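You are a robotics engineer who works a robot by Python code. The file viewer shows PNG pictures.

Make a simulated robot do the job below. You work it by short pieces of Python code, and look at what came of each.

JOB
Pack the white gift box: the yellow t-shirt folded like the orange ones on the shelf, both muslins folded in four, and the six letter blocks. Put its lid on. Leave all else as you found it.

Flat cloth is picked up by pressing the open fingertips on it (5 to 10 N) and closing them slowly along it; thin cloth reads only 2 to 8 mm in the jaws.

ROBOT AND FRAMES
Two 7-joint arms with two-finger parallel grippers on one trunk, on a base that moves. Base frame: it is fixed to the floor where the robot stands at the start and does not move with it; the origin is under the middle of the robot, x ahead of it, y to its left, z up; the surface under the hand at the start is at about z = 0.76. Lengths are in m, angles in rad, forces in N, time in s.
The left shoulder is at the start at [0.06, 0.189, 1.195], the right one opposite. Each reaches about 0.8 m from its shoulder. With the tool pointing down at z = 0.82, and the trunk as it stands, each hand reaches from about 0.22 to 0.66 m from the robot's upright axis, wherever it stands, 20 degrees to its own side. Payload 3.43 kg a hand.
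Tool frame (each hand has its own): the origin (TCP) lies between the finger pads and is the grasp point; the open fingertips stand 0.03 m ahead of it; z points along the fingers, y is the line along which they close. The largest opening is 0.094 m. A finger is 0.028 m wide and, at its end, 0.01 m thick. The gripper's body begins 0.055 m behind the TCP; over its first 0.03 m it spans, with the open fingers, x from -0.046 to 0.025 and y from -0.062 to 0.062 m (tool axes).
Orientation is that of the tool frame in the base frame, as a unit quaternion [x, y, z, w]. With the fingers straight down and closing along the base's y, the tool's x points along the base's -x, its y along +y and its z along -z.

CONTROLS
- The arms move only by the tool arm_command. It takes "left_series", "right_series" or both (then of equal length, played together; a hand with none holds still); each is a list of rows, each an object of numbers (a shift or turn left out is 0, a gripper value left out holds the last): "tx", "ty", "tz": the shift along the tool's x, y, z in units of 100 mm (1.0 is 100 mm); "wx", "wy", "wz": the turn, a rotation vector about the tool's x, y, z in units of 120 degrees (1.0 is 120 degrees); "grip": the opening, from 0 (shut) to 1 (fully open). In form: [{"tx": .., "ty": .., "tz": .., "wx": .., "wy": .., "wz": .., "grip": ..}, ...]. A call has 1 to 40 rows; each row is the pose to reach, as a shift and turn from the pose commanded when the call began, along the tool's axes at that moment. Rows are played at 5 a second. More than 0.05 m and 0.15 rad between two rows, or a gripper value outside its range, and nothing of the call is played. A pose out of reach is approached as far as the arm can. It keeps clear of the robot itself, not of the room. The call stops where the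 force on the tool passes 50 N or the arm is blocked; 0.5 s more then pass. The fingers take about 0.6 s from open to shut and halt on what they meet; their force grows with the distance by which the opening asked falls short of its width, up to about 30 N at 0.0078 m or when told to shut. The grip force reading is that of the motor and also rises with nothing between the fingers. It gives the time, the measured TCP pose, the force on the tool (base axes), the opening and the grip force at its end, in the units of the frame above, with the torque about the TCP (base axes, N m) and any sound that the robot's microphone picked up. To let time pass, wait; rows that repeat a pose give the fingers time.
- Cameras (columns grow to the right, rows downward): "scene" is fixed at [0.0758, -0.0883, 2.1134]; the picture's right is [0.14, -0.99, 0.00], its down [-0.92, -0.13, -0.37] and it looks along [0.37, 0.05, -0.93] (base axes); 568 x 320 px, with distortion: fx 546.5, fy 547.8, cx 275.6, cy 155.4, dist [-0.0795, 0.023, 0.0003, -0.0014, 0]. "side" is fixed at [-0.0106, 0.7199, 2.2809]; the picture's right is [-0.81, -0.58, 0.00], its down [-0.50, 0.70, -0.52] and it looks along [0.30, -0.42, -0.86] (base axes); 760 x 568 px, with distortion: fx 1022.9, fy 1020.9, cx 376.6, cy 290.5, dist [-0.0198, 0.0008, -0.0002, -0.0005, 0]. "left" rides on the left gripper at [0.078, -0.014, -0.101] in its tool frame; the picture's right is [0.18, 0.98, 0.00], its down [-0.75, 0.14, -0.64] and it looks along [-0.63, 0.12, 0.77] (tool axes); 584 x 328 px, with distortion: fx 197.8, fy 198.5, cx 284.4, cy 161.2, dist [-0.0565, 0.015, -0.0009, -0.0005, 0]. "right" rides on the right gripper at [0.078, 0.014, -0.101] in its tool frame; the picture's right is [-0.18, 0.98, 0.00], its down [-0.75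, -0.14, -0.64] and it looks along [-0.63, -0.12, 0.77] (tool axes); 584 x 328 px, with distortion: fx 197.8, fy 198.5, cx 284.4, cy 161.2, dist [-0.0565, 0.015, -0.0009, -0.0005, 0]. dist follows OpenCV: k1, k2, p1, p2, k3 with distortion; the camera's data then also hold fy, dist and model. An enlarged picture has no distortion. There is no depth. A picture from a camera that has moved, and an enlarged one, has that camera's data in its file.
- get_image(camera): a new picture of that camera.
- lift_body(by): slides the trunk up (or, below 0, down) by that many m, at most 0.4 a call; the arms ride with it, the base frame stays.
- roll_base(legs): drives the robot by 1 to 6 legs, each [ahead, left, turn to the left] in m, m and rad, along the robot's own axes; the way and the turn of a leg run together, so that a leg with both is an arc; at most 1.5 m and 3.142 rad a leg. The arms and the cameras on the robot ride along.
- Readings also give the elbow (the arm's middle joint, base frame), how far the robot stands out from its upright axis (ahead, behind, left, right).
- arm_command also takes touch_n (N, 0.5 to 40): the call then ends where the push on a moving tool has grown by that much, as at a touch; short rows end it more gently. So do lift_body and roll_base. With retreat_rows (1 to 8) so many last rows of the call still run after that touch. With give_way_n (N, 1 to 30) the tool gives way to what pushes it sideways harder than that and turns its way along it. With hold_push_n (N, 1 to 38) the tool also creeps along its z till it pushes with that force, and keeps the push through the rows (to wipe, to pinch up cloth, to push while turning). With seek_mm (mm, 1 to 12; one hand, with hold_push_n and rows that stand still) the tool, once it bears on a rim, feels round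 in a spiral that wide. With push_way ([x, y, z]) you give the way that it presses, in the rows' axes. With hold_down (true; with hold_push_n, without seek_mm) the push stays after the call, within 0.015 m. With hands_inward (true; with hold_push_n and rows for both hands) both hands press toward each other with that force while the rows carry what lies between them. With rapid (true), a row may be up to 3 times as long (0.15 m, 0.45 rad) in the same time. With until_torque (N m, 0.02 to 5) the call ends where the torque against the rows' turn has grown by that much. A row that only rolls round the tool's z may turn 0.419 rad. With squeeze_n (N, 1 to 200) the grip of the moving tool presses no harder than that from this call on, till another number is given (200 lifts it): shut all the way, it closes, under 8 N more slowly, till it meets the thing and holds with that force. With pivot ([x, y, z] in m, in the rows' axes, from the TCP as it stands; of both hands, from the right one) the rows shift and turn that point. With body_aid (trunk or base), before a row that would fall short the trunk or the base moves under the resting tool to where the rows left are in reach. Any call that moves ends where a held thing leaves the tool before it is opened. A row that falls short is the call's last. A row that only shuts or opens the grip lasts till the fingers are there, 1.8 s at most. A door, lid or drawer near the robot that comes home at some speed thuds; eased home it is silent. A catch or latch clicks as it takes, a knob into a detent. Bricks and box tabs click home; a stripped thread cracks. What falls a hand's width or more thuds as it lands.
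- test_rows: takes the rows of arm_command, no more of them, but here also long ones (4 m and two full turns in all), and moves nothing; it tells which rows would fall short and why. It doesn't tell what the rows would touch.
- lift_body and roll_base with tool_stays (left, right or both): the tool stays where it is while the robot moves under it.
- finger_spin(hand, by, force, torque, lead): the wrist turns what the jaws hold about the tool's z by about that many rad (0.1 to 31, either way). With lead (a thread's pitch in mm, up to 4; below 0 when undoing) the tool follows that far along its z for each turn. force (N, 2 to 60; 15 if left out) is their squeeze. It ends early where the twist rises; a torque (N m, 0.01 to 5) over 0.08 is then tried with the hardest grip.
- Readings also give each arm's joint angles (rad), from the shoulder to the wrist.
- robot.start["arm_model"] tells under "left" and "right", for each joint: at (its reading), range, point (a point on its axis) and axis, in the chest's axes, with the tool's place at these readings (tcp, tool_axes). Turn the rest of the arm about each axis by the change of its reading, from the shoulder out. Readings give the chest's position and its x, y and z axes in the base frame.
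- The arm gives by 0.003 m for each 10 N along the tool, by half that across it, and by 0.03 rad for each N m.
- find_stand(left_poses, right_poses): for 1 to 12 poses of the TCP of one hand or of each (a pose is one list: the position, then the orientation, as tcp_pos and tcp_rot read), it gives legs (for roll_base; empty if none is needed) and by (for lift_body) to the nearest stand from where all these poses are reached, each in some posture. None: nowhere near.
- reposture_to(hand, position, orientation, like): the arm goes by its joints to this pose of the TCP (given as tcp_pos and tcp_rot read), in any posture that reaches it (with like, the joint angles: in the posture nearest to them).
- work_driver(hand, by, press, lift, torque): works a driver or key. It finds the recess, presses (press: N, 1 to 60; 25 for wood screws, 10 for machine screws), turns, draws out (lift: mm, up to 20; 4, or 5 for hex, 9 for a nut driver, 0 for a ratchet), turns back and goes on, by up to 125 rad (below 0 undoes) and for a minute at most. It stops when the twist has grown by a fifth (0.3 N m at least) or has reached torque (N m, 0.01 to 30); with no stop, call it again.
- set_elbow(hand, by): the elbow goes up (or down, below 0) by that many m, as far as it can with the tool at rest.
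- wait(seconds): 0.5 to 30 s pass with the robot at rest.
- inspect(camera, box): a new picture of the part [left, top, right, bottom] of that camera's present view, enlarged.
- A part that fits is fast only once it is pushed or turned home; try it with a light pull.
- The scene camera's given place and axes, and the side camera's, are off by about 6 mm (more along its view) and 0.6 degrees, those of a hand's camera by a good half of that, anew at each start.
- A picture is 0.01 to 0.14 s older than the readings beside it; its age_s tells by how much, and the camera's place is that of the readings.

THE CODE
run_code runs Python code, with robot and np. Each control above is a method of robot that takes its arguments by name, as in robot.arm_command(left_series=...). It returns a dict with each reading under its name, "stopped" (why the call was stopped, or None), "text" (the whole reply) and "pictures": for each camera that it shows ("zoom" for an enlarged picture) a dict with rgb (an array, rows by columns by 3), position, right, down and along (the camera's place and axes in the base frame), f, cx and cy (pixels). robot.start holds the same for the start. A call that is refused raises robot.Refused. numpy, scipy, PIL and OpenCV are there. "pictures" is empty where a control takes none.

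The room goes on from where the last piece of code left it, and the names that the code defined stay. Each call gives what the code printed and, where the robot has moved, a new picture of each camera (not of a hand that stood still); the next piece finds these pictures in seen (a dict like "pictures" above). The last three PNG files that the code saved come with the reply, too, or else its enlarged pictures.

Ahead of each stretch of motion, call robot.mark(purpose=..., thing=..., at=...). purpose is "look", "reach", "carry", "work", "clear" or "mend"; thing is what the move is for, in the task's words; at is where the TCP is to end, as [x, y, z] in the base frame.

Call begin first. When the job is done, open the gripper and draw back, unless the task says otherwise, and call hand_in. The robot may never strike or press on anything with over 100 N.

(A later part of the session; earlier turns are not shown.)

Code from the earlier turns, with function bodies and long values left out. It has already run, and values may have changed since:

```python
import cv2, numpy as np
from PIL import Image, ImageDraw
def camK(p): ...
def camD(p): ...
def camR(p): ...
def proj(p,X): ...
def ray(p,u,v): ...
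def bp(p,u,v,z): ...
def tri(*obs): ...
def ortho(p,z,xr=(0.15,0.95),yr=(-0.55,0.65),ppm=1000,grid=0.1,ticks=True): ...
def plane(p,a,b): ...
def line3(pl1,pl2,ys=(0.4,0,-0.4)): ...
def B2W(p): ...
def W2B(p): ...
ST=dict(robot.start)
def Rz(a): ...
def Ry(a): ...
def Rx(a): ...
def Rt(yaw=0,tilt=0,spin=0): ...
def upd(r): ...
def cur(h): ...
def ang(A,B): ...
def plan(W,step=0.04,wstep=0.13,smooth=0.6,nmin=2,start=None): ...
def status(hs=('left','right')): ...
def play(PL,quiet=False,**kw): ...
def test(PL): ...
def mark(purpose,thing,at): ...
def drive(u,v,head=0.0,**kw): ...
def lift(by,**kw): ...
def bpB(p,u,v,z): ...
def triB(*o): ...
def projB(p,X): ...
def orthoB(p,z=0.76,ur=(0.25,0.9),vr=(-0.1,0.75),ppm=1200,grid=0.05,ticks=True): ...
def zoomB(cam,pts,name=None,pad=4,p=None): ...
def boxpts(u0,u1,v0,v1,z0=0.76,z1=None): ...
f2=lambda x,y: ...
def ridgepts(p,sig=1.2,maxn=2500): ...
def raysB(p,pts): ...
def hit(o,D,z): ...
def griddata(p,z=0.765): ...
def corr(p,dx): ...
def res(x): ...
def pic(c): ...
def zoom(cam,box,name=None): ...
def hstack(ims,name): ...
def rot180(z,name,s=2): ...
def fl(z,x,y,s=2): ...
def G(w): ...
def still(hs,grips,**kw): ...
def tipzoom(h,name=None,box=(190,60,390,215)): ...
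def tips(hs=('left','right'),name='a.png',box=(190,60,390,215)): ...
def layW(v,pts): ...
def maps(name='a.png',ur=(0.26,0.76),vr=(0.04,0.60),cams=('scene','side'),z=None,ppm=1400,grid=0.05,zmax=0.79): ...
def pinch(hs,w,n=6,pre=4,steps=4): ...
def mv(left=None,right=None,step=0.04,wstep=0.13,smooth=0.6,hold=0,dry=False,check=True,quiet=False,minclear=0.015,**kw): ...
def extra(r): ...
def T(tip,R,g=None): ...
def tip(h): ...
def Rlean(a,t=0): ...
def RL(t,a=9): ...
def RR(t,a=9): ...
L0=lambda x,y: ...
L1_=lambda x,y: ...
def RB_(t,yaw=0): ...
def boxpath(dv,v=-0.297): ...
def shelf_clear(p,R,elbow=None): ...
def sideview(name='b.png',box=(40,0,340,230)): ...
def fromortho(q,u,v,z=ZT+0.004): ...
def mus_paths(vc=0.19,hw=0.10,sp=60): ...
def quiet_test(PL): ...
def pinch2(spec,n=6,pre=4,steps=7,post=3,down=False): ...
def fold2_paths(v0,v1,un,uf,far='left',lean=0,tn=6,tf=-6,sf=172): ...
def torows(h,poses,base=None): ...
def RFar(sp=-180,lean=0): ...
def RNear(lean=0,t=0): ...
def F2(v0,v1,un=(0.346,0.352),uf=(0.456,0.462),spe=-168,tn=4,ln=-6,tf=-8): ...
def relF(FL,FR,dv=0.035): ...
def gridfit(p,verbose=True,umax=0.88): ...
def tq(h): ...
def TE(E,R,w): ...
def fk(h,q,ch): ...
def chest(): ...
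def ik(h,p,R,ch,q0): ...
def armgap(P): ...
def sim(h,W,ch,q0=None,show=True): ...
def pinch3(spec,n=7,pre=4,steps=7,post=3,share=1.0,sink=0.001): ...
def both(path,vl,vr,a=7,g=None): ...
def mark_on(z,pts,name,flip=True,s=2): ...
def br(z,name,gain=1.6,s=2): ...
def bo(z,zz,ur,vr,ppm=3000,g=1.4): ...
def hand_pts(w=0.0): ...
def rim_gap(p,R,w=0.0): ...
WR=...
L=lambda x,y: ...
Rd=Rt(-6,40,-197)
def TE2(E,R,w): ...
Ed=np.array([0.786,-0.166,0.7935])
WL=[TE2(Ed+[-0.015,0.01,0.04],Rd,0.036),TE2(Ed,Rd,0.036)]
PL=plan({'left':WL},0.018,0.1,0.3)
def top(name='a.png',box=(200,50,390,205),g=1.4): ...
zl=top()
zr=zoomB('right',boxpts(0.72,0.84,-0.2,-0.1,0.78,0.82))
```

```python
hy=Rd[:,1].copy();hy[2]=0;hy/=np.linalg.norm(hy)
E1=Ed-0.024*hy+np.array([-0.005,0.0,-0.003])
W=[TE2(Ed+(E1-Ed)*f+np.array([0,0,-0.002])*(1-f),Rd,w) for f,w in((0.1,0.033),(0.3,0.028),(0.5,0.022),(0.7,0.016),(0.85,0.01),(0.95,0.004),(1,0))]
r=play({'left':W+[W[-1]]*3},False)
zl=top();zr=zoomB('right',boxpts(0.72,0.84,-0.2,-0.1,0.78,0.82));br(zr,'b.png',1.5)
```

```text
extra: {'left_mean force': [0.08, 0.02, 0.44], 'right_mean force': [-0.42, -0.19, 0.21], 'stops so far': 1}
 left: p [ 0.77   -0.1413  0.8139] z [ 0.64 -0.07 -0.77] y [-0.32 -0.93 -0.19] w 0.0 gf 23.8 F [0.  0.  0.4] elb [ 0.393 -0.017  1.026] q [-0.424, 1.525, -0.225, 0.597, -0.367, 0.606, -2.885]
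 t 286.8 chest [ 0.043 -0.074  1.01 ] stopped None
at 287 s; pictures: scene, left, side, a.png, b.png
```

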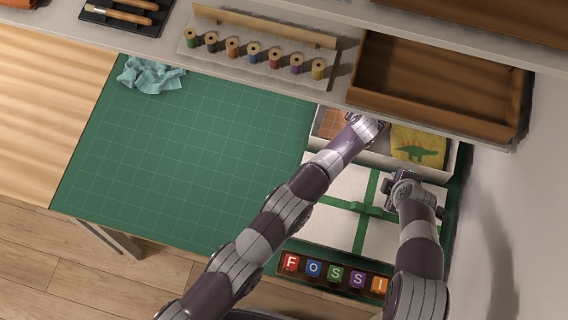

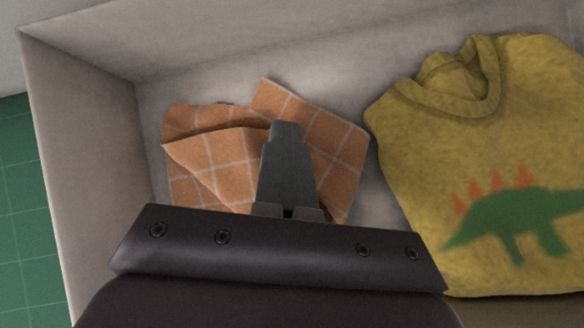

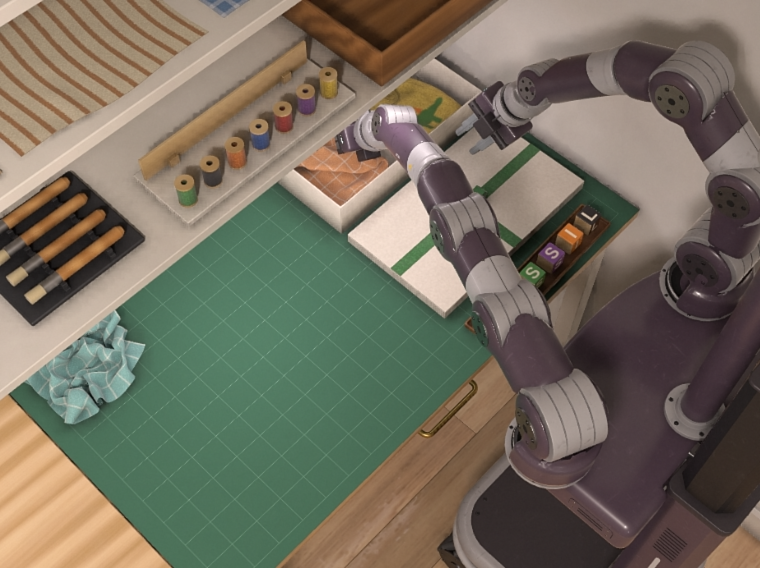

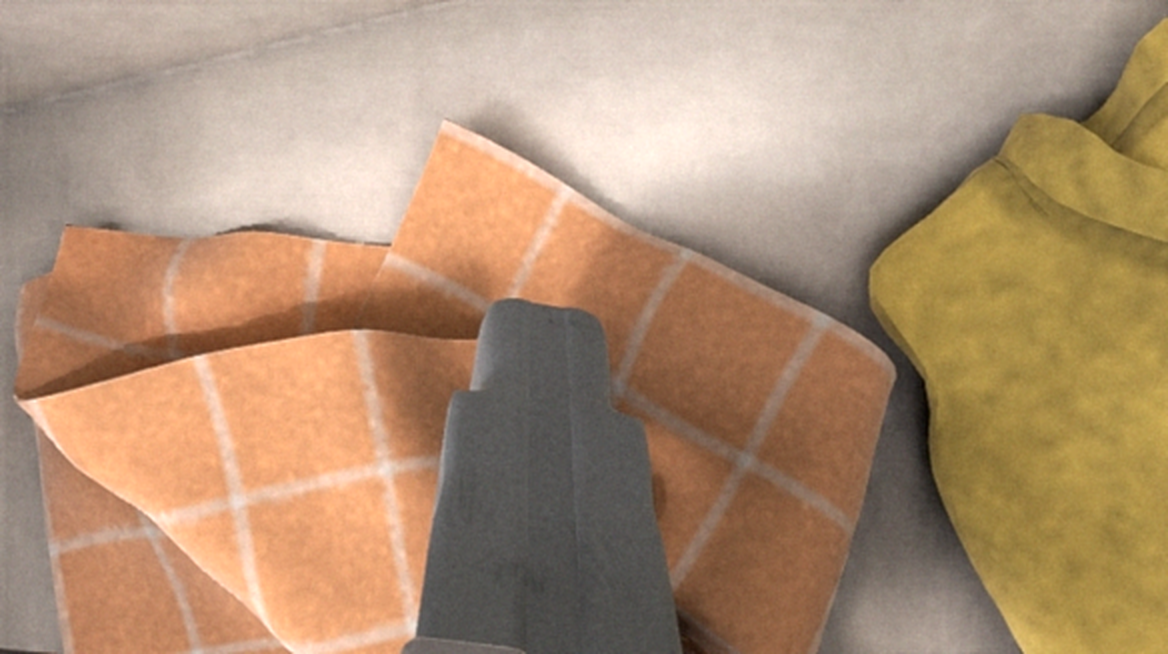

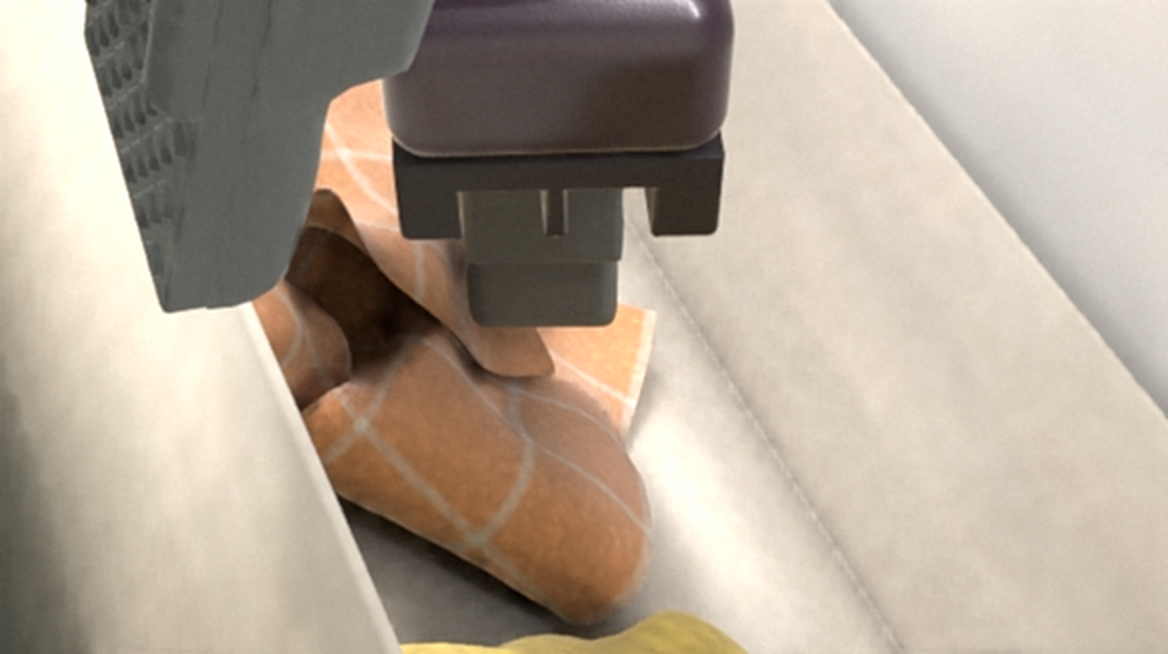

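```python
q0=np.array(ST['left_joint angles'])
for yaw,t,sp in((-6,40,-197),(0,44,-203),(5,46,-208),(10,48,-215),(15,50,-222),(15,47,-220),(20,50,-225)):
    R=Rt(yaw,t,sp);o=[]
    for E,w in(((0.783,-0.168,0.788),0.07),((0.785,-0.145,0.788),0.07),((0.785,-0.138,0.788),0.0)):
        p,_,_=TE2(E,R,w);q,ep,er=ik('left',p,R,chest(),q0);o.append('q %s err %.3f %.1f rim %.3f'%(q[3:].round(2),ep,er,rim_gap(p,R,w)))
    print(yaw,t,sp,'y',R[:,1].round(2),'x',R[:,0].round(2));[print('    ',x) for x in o]
```

```text
-6 40 -197 y [-0.32 -0.93 -0.19] x [ 0.7  -0.37  0.61]
     q [ 0.5  -0.32  0.65 -2.94] err 0.000 0.0 rim 0.022
     q [ 0.68 -0.33  0.54 -2.95] err 0.000 0.0 rim 0.024
     q [ 0.68 -0.39  0.54 -2.86] err 0.000 0.0 rim 0.011
0 44 -203 y [-0.28 -0.92 -0.27] x [ 0.66 -0.39  0.64]
     q [ 0.66 -0.6   0.56 -2.69] err 0.000 0.0 rim 0.014
     q [ 0.77 -0.64  0.48 -2.66] err 0.000 0.0 rim 0.015
     q [ 0.73 -0.67  0.51 -2.6 ] err 0.000 0.0 rim 0.002
5 46 -208 y [-0.25 -0.91 -0.34] x [ 0.65 -0.41  0.64]
     q [ 0.63 -0.73  0.61 -2.59] err 0.000 0.0 rim 0.011
     q [ 0.74 -0.79  0.53 -2.53] err 0.000 0.0 rim 0.012
     q [ 0.68 -0.8   0.57 -2.5 ] err 0.000 0.0 rim 0.000
10 48 -215 y [-0.24 -0.87 -0.43] x [ 0.64 -0.47  0.61]
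     q [ 0.52 -0.78  0.72 -2.62] err 0.000 0.0 rim 0.009
     q [ 0.69 -0.88  0.61 -2.52] err 0.000 0.0 rim 0.010
     q [ 0.6  -0.86  0.66 -2.51] err 0.000 0.0 rim 0.000
15 50 -222 y [-0.22 -0.83 -0.51] x [ 0.63 -0.52  0.57]
     q [ 0.34 -0.82  0.83 -2.68] err 0.004 0.4 rim 0.009
     q [ 0.59 -0.9   0.73 -2.57] err 0.000 0.0 rim 0.009
     q [ 0.34 -0.84  0.82 -2.65] err 0.001 0.1 rim 0.000
15 47 -220 y [-0.23 -0.85 -0.47] x [ 0.67 -0.49  0.56]
     q [ 0.34 -0.74  0.85 -2.71] err 0.007 0.8 rim 0.013
     q [ 0.34 -0.72  0.84 -2.75] err 0.000 0.0 rim 0.015
     q [ 0.34 -0.76  0.84 -2.68] err 0.005 0.5 rim 0.000
20 50 -225 y [-0.19 -0.82 -0.54] x [ 0.67 -0.51  0.54]
     q [ 0.34 -0.85  0.9  -2.65] err 0.012 1.3 rim 0.010
     q [ 0.34 -0.84  0.89 -2.68] err 0.004 0.5 rim 0.011
     q [ 0.34 -0.87  0.88 -2.61] err 0.010 1.1 rim 0.000
at 287 s; pictures: none, as the robot has not moved
```

```python
best=[]
for yaw in(0,5,10,15):
  for t in(39,41,43,45):
    for sp in(-205,-210,-215,-220):
        R=Rt(yaw,t,sp)
        if R[2,1]>-0.3: continue
        g=min(rim_gap(TE2(E,R,w)[0],R,w) for E,w in(((0.785,-0.168,0.789),0.055),((0.787,-0.14,0.79),0.0)))
        if g<0.004: continue
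        e=[ik('left',TE2(E,R,w)[0],R,chest(),q0) for E,w in(((0.785,-0.168,0.789),0.055),((0.787,-0.14,0.79),0.0))]
        print(yaw,t,sp,R[:,1].round(2),'rim',g,[(round(x[1],3),round(x[2],1),x[0][6].round(2)) for x in e])
```

```text
0 39 -210 [-0.39 -0.87 -0.31] rim 0.0158 [(np.float64(0.01), np.float64(1.1), np.float64(-2.98)), (np.float64(0.003), np.float64(0.3), np.float64(-2.98))]
0 39 -215 [-0.45 -0.82 -0.36] rim 0.0163 [(np.float64(0.014), np.float64(2.1), np.float64(-2.98)), (np.float64(0.006), np.float64(1.1), np.float64(-2.98))]
0 39 -220 [-0.5  -0.77 -0.4 ] rim 0.0138 [(np.float64(0.018), np.float64(3.2), np.float64(-2.98)), (np.float64(0.01), np.float64(2.0), np.float64(-2.98))]
0 41 -210 [-0.38 -0.87 -0.33] rim 0.0117 [(np.float64(0.005), np.float64(0.5), np.float64(-2.98)), (np.float64(0.0), np.float64(0.0), np.float64(-2.92))]
0 41 -215 [-0.43 -0.82 -0.38] rim 0.0124 [(np.float64(0.008), np.float64(1.2), np.float64(-2.98)), (np.float64(0.001), np.float64(0.2), np.float64(-2.98))]
0 41 -220 [-0.49 -0.77 -0.42] rim 0.0107 [(np.float64(0.013), np.float64(2.2), np.float64(-2.98)), (np.float64(0.005), np.float64(1.0), np.float64(-2.98))]
0 43 -210 [-0.37 -0.87 -0.34] rim 0.0072 [(np.float64(0.0), np.float64(0.0), np.float64(-2.97)), (np.float64(0.0), np.float64(0.0), np.float64(-2.81))]
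0 43 -215 [-0.42 -0.82 -0.39] rim 0.0079 [(np.float64(0.003), np.float64(0.4), np.float64(-2.98)), (np.float64(0.0), np.float64(0.0), np.float64(-2.9))]
0 43 -220 [-0.47 -0.77 -0.44] rim 0.0069 [(np.float64(0.008), np.float64(1.2), np.float64(-2.98)), (np.float64(0.0), np.float64(0.0), np.float64(-2.98))]
0 45 -220 [-0.45 -0.77 -0.45] rim 0.0042 [(np.float64(0.002), np.float64(0.3), np.float64(-2.98)), (np.float64(0.0), np.float64(0.0), np.float64(-2.86))]
5 39 -210 [-0.31 -0.9  -0.31] rim 0.0158 [(np.float64(0.012), np.float64(1.2), np.float64(-2.91)), (np.float64(0.006), np.float64(0.7), np.float64(-2.9))]
5 39 -215 [-0.37 -0.85 -0.36] rim 0.0162 [(np.float64(0.013), np.float64(1.4), np.float64(-2.98)), (np.float64(0.006), np.float64(0.7), np.float64(-2.98))]
5 39 -220 [-0.43 -0.81 -0.4 ] rim 0.0169 [(np.float64(0.016), np.float64(2.1), np.float64(-2.98)), (np.float64(0.008), np.float64(1.1), np.float64(-2.98))]
5 41 -210 [-0.3  -0.9  -0.33] rim 0.0117 [(np.float64(0.008), np.float64(0.8), np.float64(-2.87)), (np.float64(0.003), np.float64(0.3), np.float64(-2.86))]
5 41 -215 [-0.36 -0.85 -0.38] rim 0.012 [(np.float64(0.009), np.float64(0.9), np.float64(-2.96)), (np.float64(0.003), np.float64(0.3), np.float64(-2.95))]
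5 41 -220 [-0.42 -0.81 -0.42] rim 0.0127 [(np.float64(0.011), np.float64(1.3), np.float64(-2.98)), (np.float64(0.004), np.float64(0.4), np.float64(-2.98))]
5 43 -210 [-0.29 -0.89 -0.34] rim 0.0072 [(np.float64(0.004), np.float64(0.4), np.float64(-2.83)), (np.float64(0.0), np.float64(0.0), np.float64(-2.77))]
5 43 -215 [-0.35 -0.85 -0.39] rim 0.0077 [(np.float64(0.005), np.float64(0.5), np.float64(-2.92)), (np.float64(0.0), np.float64(0.0), np.float64(-2.85))]
5 43 -220 [-0.4  -0.8  -0.44] rim 0.0085 [(np.float64(0.007), np.float64(0.7), np.float64(-2.98)), (np.float64(0.0), np.float64(0.0), np.float64(-2.94))]
10 39 -210 [-0.23 -0.92 -0.31] rim 0.0164 [(np.float64(0.015), np.float64(1.7), np.float64(-2.78)), (np.float64(0.012), np.float64(1.3), np.float64(-2.78))]
10 39 -215 [-0.3  -0.88 -0.36] rim 0.0165 [(np.float64(0.017), np.float64(1.8), np.float64(-2.87)), (np.float64(0.012), np.float64(1.3), np.float64(-2.86))]
10 39 -220 [-0.36 -0.84 -0.4 ] rim 0.017 [(np.float64(0.018), np.float64(2.0), np.float64(-2.96)), (np.float64(0.012), np.float64(1.3), np.float64(-2.95))]
10 41 -210 [-0.22 -0.92 -0.33] rim 0.0124 [(np.float64(0.012), np.float64(1.2), np.float64(-2.75)), (np.float64(0.008), np.float64(0.9), np.float64(-2.74))]
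10 41 -215 [-0.28 -0.88 -0.38] rim 0.0124 [(np.float64(0.013), np.float64(1.4), np.float64(-2.84)), (np.float64(0.008), np.float64(0.9), np.float64(-2.83))]
10 41 -220 [-0.34 -0.84 -0.42] rim 0.0128 [(np.float64(0.015), np.float64(1.6), np.float64(-2.93)), (np.float64(0.008), np.float64(0.9), np.float64(-2.92))]
10 43 -210 [-0.21 -0.92 -0.34] rim 0.0078 [(np.float64(0.008), np.float64(0.9), np.float64(-2.71)), (np.float64(0.005), np.float64(0.5), np.float64(-2.7))]
10 43 -215 [-0.27 -0.88 -0.39] rim 0.008 [(np.float64(0.01), np.float64(1.0), np.float64(-2.8)), (np.float64(0.005), np.float64(0.5), np.float64(-2.79))]
10 43 -220 [-0.33 -0.84 -0.44] rim 0.0086 [(np.float64(0.011), np.float64(1.2), np.float64(-2.89)), (np.float64(0.005), np.float64(0.5), np.float64(-2.88))]
15 39 -210 [-0.15 -0.94 -0.31] rim 0.0178 [(np.float64(0.02), np.float64(2.2), np.float64(-2.67)), (np.float64(0.018), np.float64(2.0), np.float64(-2.67))]
15 39 -215 [-0.22 -0.91 -0.36] rim 0.0176 [(np.float64(0.021), np.float64(2.4), np.float64(-2.76)), (np.float64(0.018), np.float64(2.0), np.float64(-2.75))]
15 39 -220 [-0.28 -0.87 -0.4 ] rim 0.0177 [(np.float64(0.023), np.float64(2.5), np.float64(-2.85)), (np.float64(0.018), np.float64(2.0), np.float64(-2.84))]
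15 41 -210 [-0.14 -0.93 -0.33] rim 0.0136 [(np.float64(0.017), np.float64(1.8), np.float64(-2.64)), (np.float64(0.015), np.float64(1.6), np.float64(-2.63))]
15 41 -215 [-0.21 -0.9  -0.38] rim 0.0136 [(np.float64(0.018), np.float64(2.0), np.float64(-2.73)), (np.float64(0.015), np.float64(1.6), np.float64(-2.72))]
15 41 -220 [-0.27 -0.87 -0.42] rim 0.0137 [(np.float64(0.019), np.float64(2.1), np.float64(-2.82)), (np.float64(0.015), np.float64(1.6), np.float64(-2.81))]
15 43 -210 [-0.13 -0.93 -0.34] rim 0.009 [(np.float64(0.013), np.float64(1.4), np.float64(-2.6)), (np.float64(0.012), np.float64(1.3), np.float64(-2.59))]
15 43 -215 [-0.19 -0.9  -0.39] rim 0.0089 [(np.float64(0.015), np.float64(1.6), np.float64(-2.69)), (np.float64(0.012), np.float64(1.3), np.float64(-2.68))]
15 43 -220 [-0.26 -0.86 -0.44] rim 0.0092 [(np.float64(0.016), np.float64(1.8), np.float64(-2.78)), (np.float64(0.012), np.float64(1.3), np.float64(-2.77))]
15 45 -210 [-0.12 -0.93 -0.35] rim 0.005 [(np.float64(0.01), np.float64(1.1), np.float64(-2.56)), (np.float64(0.009), np.float64(1.0), np.float64(-2.55))]
15 45 -215 [-0.18 -0.9  -0.41] rim 0.0046 [(np.float64(0.012), np.float64(1.3), np.float64(-2.65)), (np.float64(0.009), np.float64(1.0), np.float64(-2.64))]
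15 45 -220 [-0.24 -0.86 -0.45] rim 0.0047 [(np.float64(0.013), np.float64(1.4), np.float64(-2.74)), (np.float64(0.009), np.float64(1.0), np.float64(-2.73))]
at 287 s; pictures: none, as the robot has not moved
```

```python
Rd2=Rt(0,43,-214)
Ed=np.array([0.779,-0.169,0.7865])
t0=tip('left')
WL=[T(t0+[-0.002,0.002,0.016],Rt(-3,41,-205),G(0.02)),TE2(Ed+[-0.002,0,0.018],Rd2,0.055),TE2(Ed,Rd2,0.055)]
mv(left=WL,step=0.012,wstep=0.1,smooth=0.3)
zl=top();zr=zoomB('right',boxpts(0.72,0.84,-0.2,-0.1,0.78,0.82));br(zr,'b.png',1.5)
```

```text
shelf gap {'left': 0.063}
 test(6 rows): every row is in reach
 extra: {'stops so far': 1}
 left: p [ 0.7697 -0.1462  0.8182] z [ 0.68 -0.01 -0.73] y [-0.41 -0.83 -0.38] w 0.0552 gf 0.1 F [-0.1  0.3  0.4] elb [ 0.39  -0.026  1.028] q [-0.457, 1.517, -0.215, 0.611, -0.553, 0.602, -2.913]
 t 288.5 chest [ 0.043 -0.074  1.01 ] stopped None
at 289 s; pictures: scene, left, side, a.png, b.png
```

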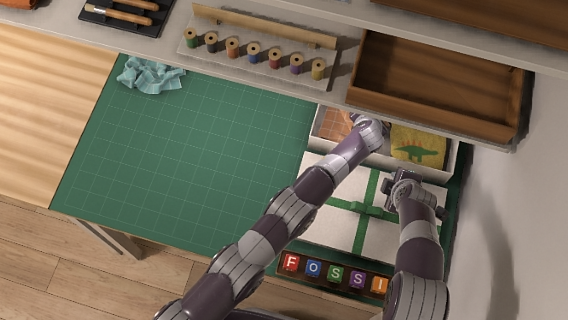

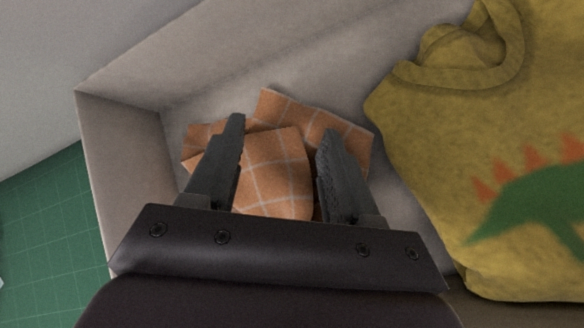

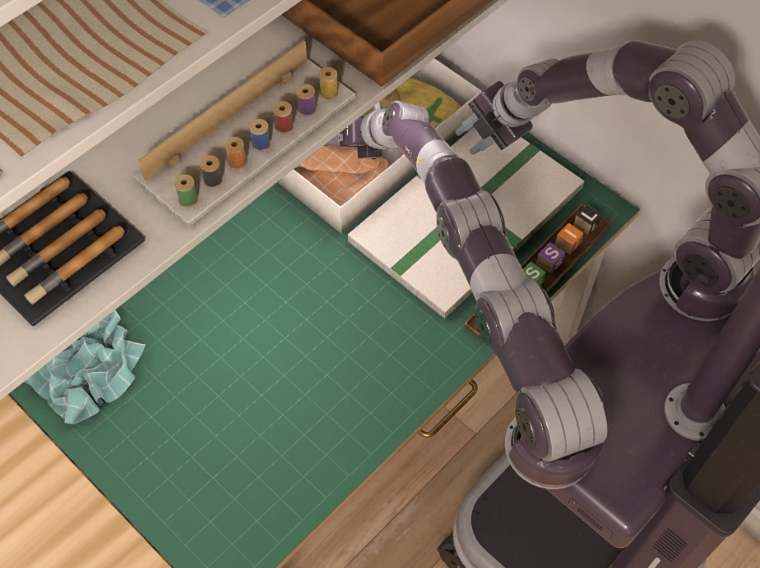

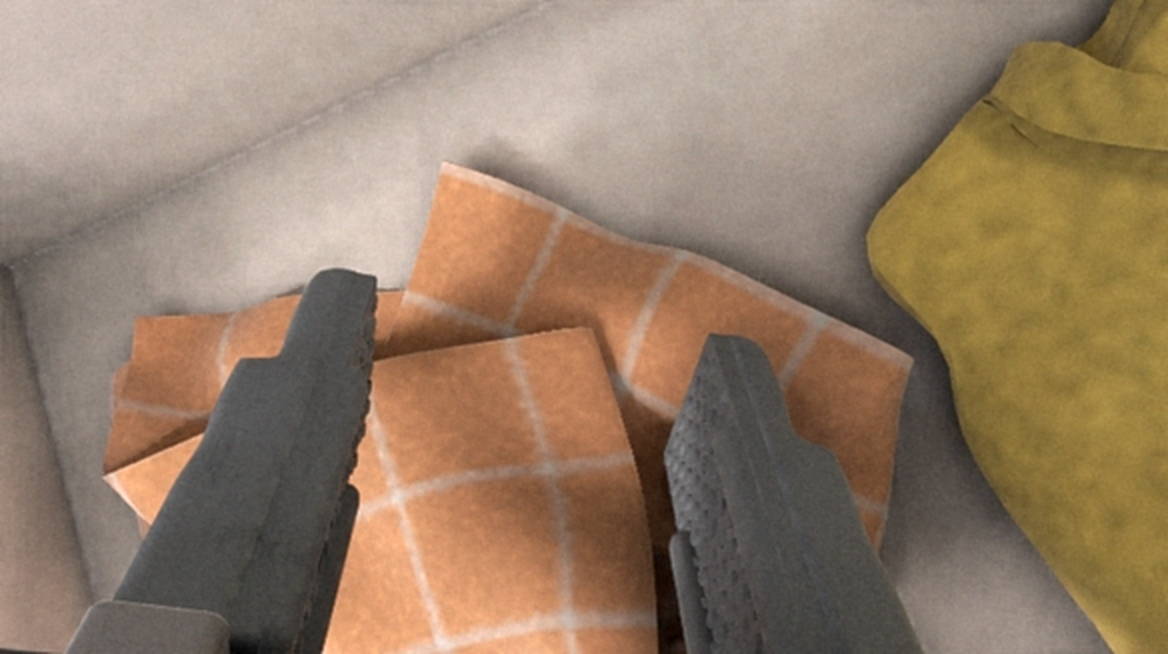

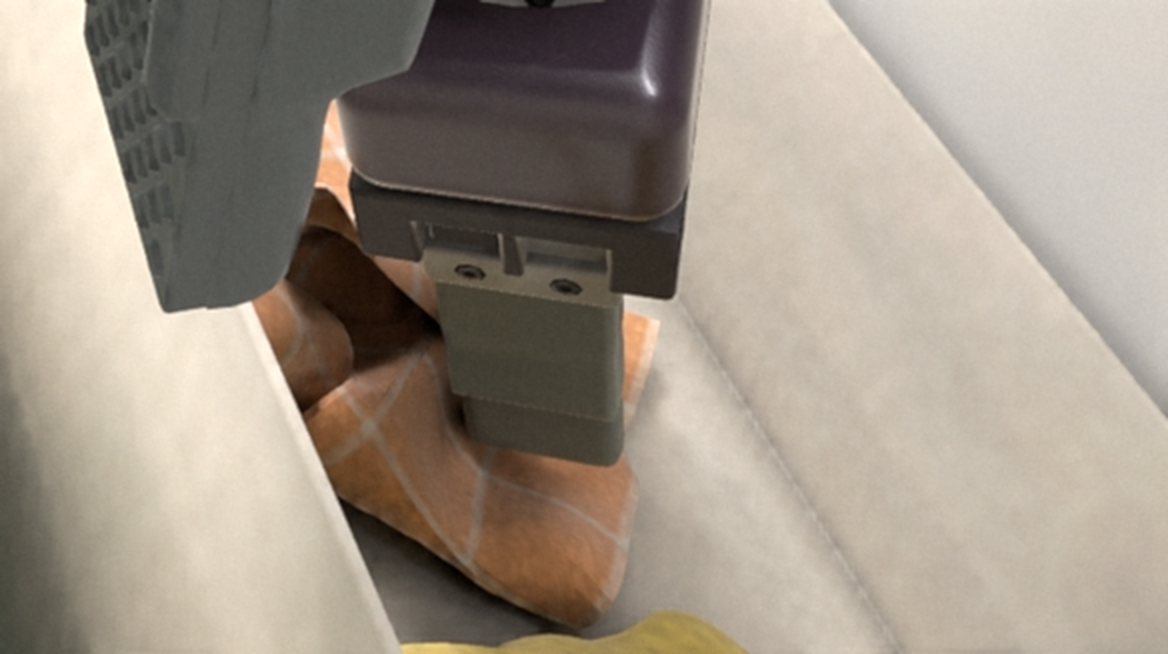

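```python
E1=Ed+np.array([0.004,0.027,0.0])
W=[TE2(Ed+(E1-Ed)*f,Rd2,w) for f,w in((0.2,0.055),(0.5,0.05),(0.8,0.044),(1,0.038))]
r=play({'left':W},False)
zl=top();zr=zoomB('right',boxpts(0.72,0.84,-0.2,-0.1,0.78,0.82));br(zr,'b.png',1.5)
```

```text
extra: {'stops so far': 1}
 left: p [ 0.7703 -0.1259  0.8166] z [ 0.68  0.   -0.73] y [-0.41 -0.83 -0.38] w 0.0384 gf 0.0 F [-0.1 -0.1  0.7] elb [ 0.391 -0.017  1.048] q [-0.426, 1.436, -0.182, 0.738, -0.602, 0.527, -2.876]
 t 289.7 chest [ 0.043 -0.074  1.01 ] stopped None
at 290 s; pictures: scene, left, side, a.png, b.png
```

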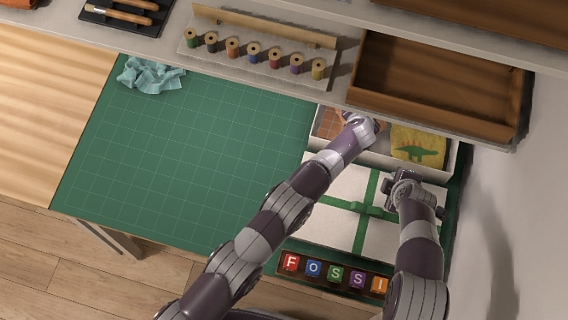

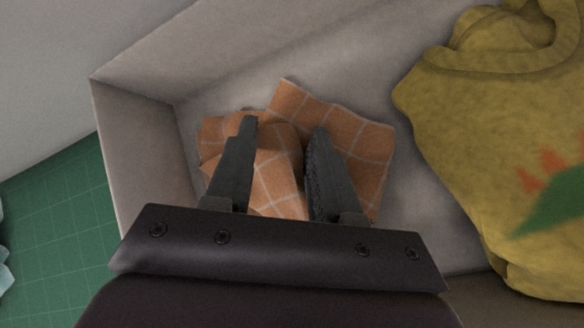

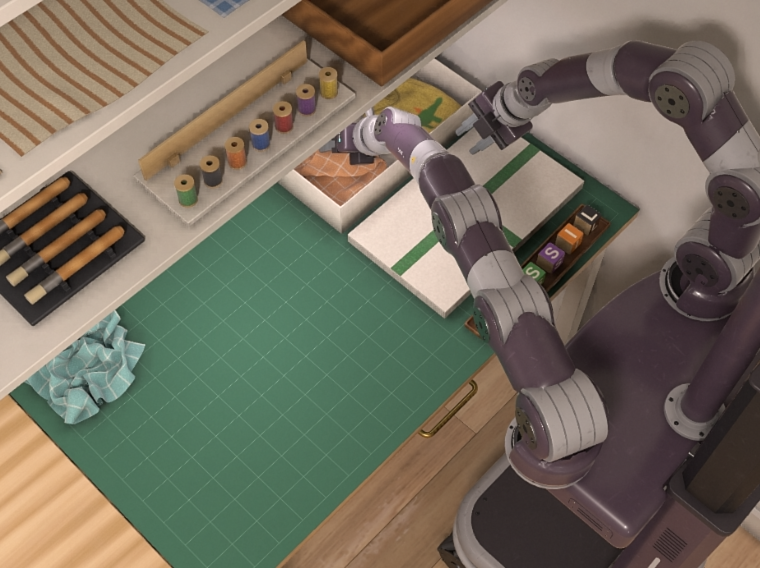

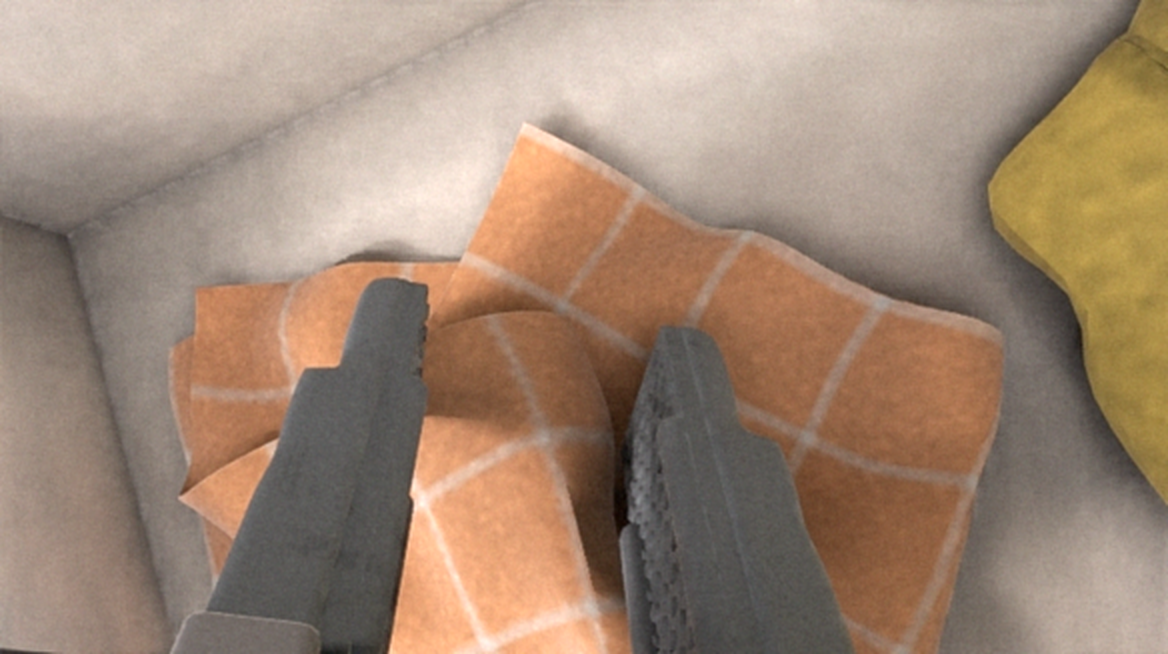

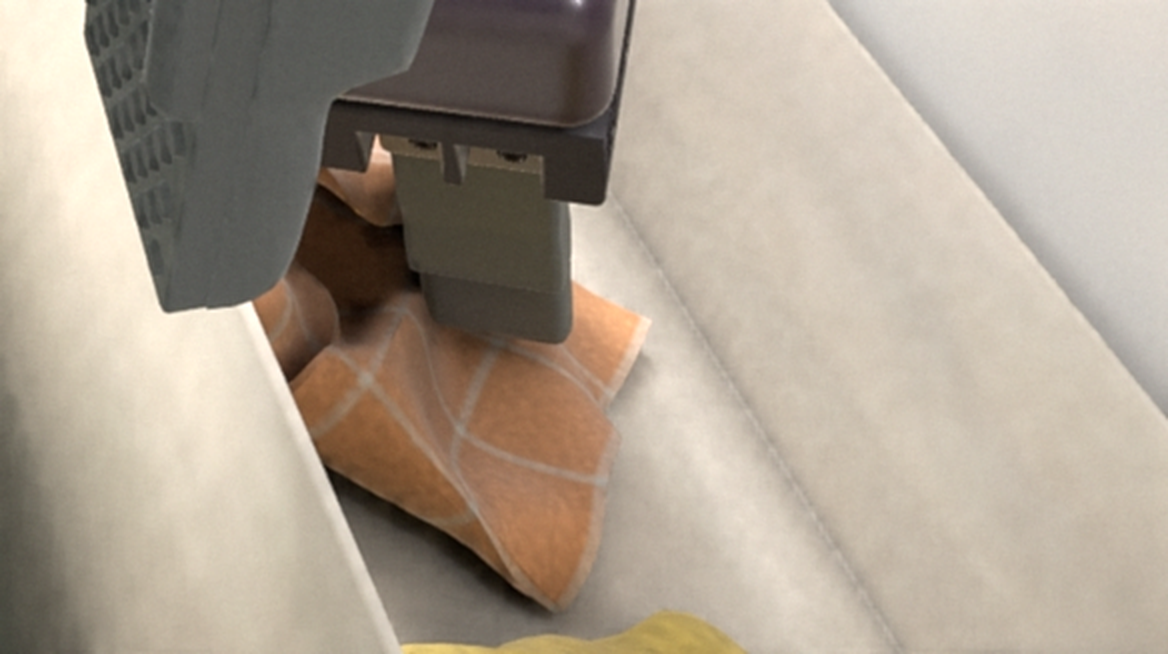

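```python
E2=E1+np.array([0.002,0.004,0.001])
W=[TE2(E1+(E2-E1)*f,Rd2,w) for f,w in((0.2,0.031),(0.4,0.024),(0.6,0.017),(0.8,0.009),(1,0))]
r=play({'left':W+[W[-1]]*3},False)
zl=top();zr=zoomB('right',boxpts(0.72,0.84,-0.2,-0.1,0.78,0.82));br(zr,'b.png',1.5)
```

```text
extra: {'left_mean force': [0.01, 0.21, 0.84], 'right_mean force': [-0.32, -0.21, 0.25], 'stops so far': 1}
 left: p [ 0.7644 -0.1383  0.8091] z [ 0.68 -0.   -0.73] y [-0.41 -0.83 -0.38] w 0.006 gf 25.8 F [-0.   0.2  0.9] elb [ 0.389 -0.024  1.044] q [-0.449, 1.443, -0.173, 0.738, -0.639, 0.518, -2.829]
 t 291.4 chest [ 0.043 -0.074  1.01 ] stopped None
at 294 s; pictures: scene, left, side, a.png, b.png
```

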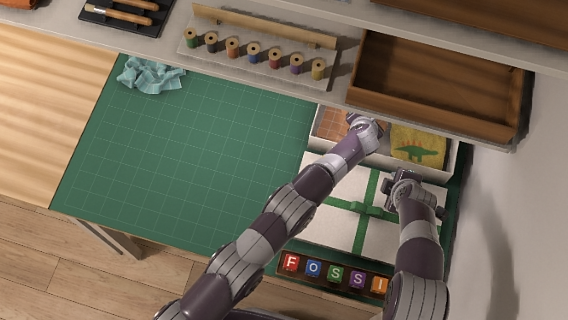

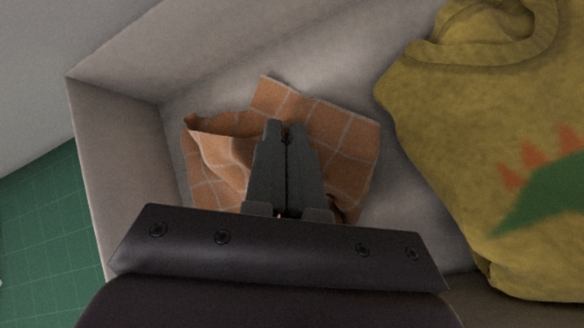

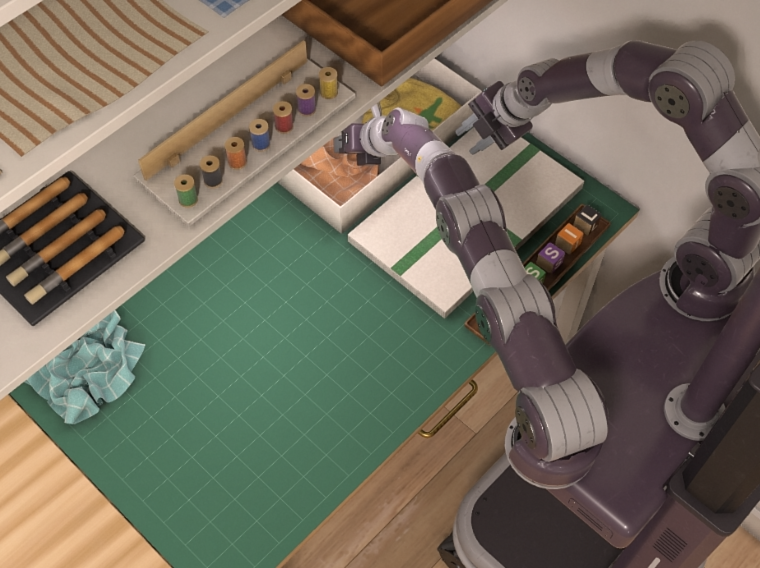

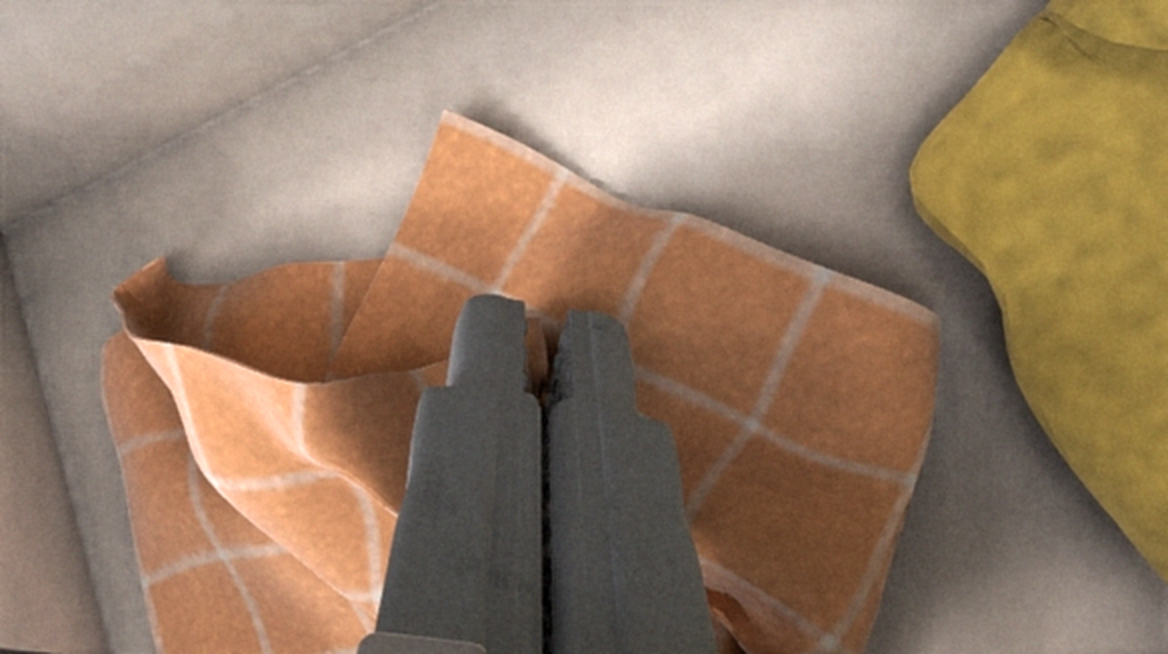

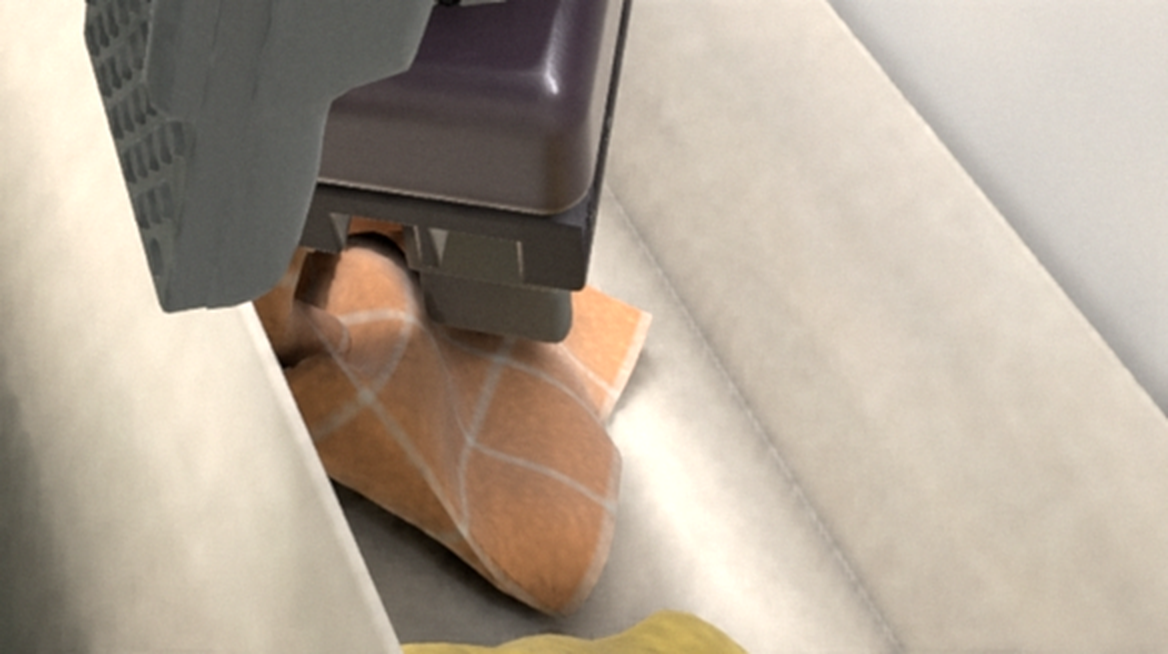

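```python
WL=[T((0.783,-0.13,0.812),Rt(0,42,-207),0),T((0.772,-0.108,0.836),Rt(-2,41,-185),0),T((0.752,-0.082,0.84),Rt(-4,38,-155),0)]
PL=plan({'left':WL},0.018,0.12,0.4);print([rim_gap(p,R,0.006) for p,R,g in PL['left']]);s=sim('left',PL['left'],chest(),show=False);print([round(x[3],3) for x in s])
mv(left=WL,step=0.018,wstep=0.12,smooth=0.4)
zl=top(box=(170,40,410,205));zr=zoomB('right',boxpts(0.68,0.86,-0.2,-0.03,0.78,0.84));br(zr,'b.png',1.5)
z2=zoom('scene',(310,95,400,160));z4=zoom('side',(285,125,385,215));hstack([Image.fromarray(np.clip(z['rgb']*1.3,0,255).astype(np.uint8)) for z in(z2,z4)],'c.png')
```

```text
[0.0095, 0.0193, 0.0238, 0.0274, 0.031, 0.0332, 0.0311, 0.0301, 0.0305, 0.0312]
[np.float64(0.071), np.float64(0.056), np.float64(0.047), np.float64(0.04), np.float64(0.034), np.float64(0.031), np.float64(0.029), np.float64(0.028), np.float64(0.027), np.float64(0.026)]
 shelf gap {'left': 0.028}
 test(10 rows): every row is in reach
 extra: {'stops so far': 1}
 left: p [ 0.733  -0.0805  0.8634] z [ 0.62 -0.04 -0.79] y [ 0.27 -0.93  0.25] w 0.006 gf 25.4 F [-0.1 -0.   0.6] elb [0.374 0.013 1.144] q [-0.356, 1.065, -0.065, 1.145, -0.497, 0.394, -2.011]
 t 301.0 chest [ 0.043 -0.074  1.01 ] stopped None
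at 304 s; pictures: scene, left, side, a.png, b.png, c.png
```

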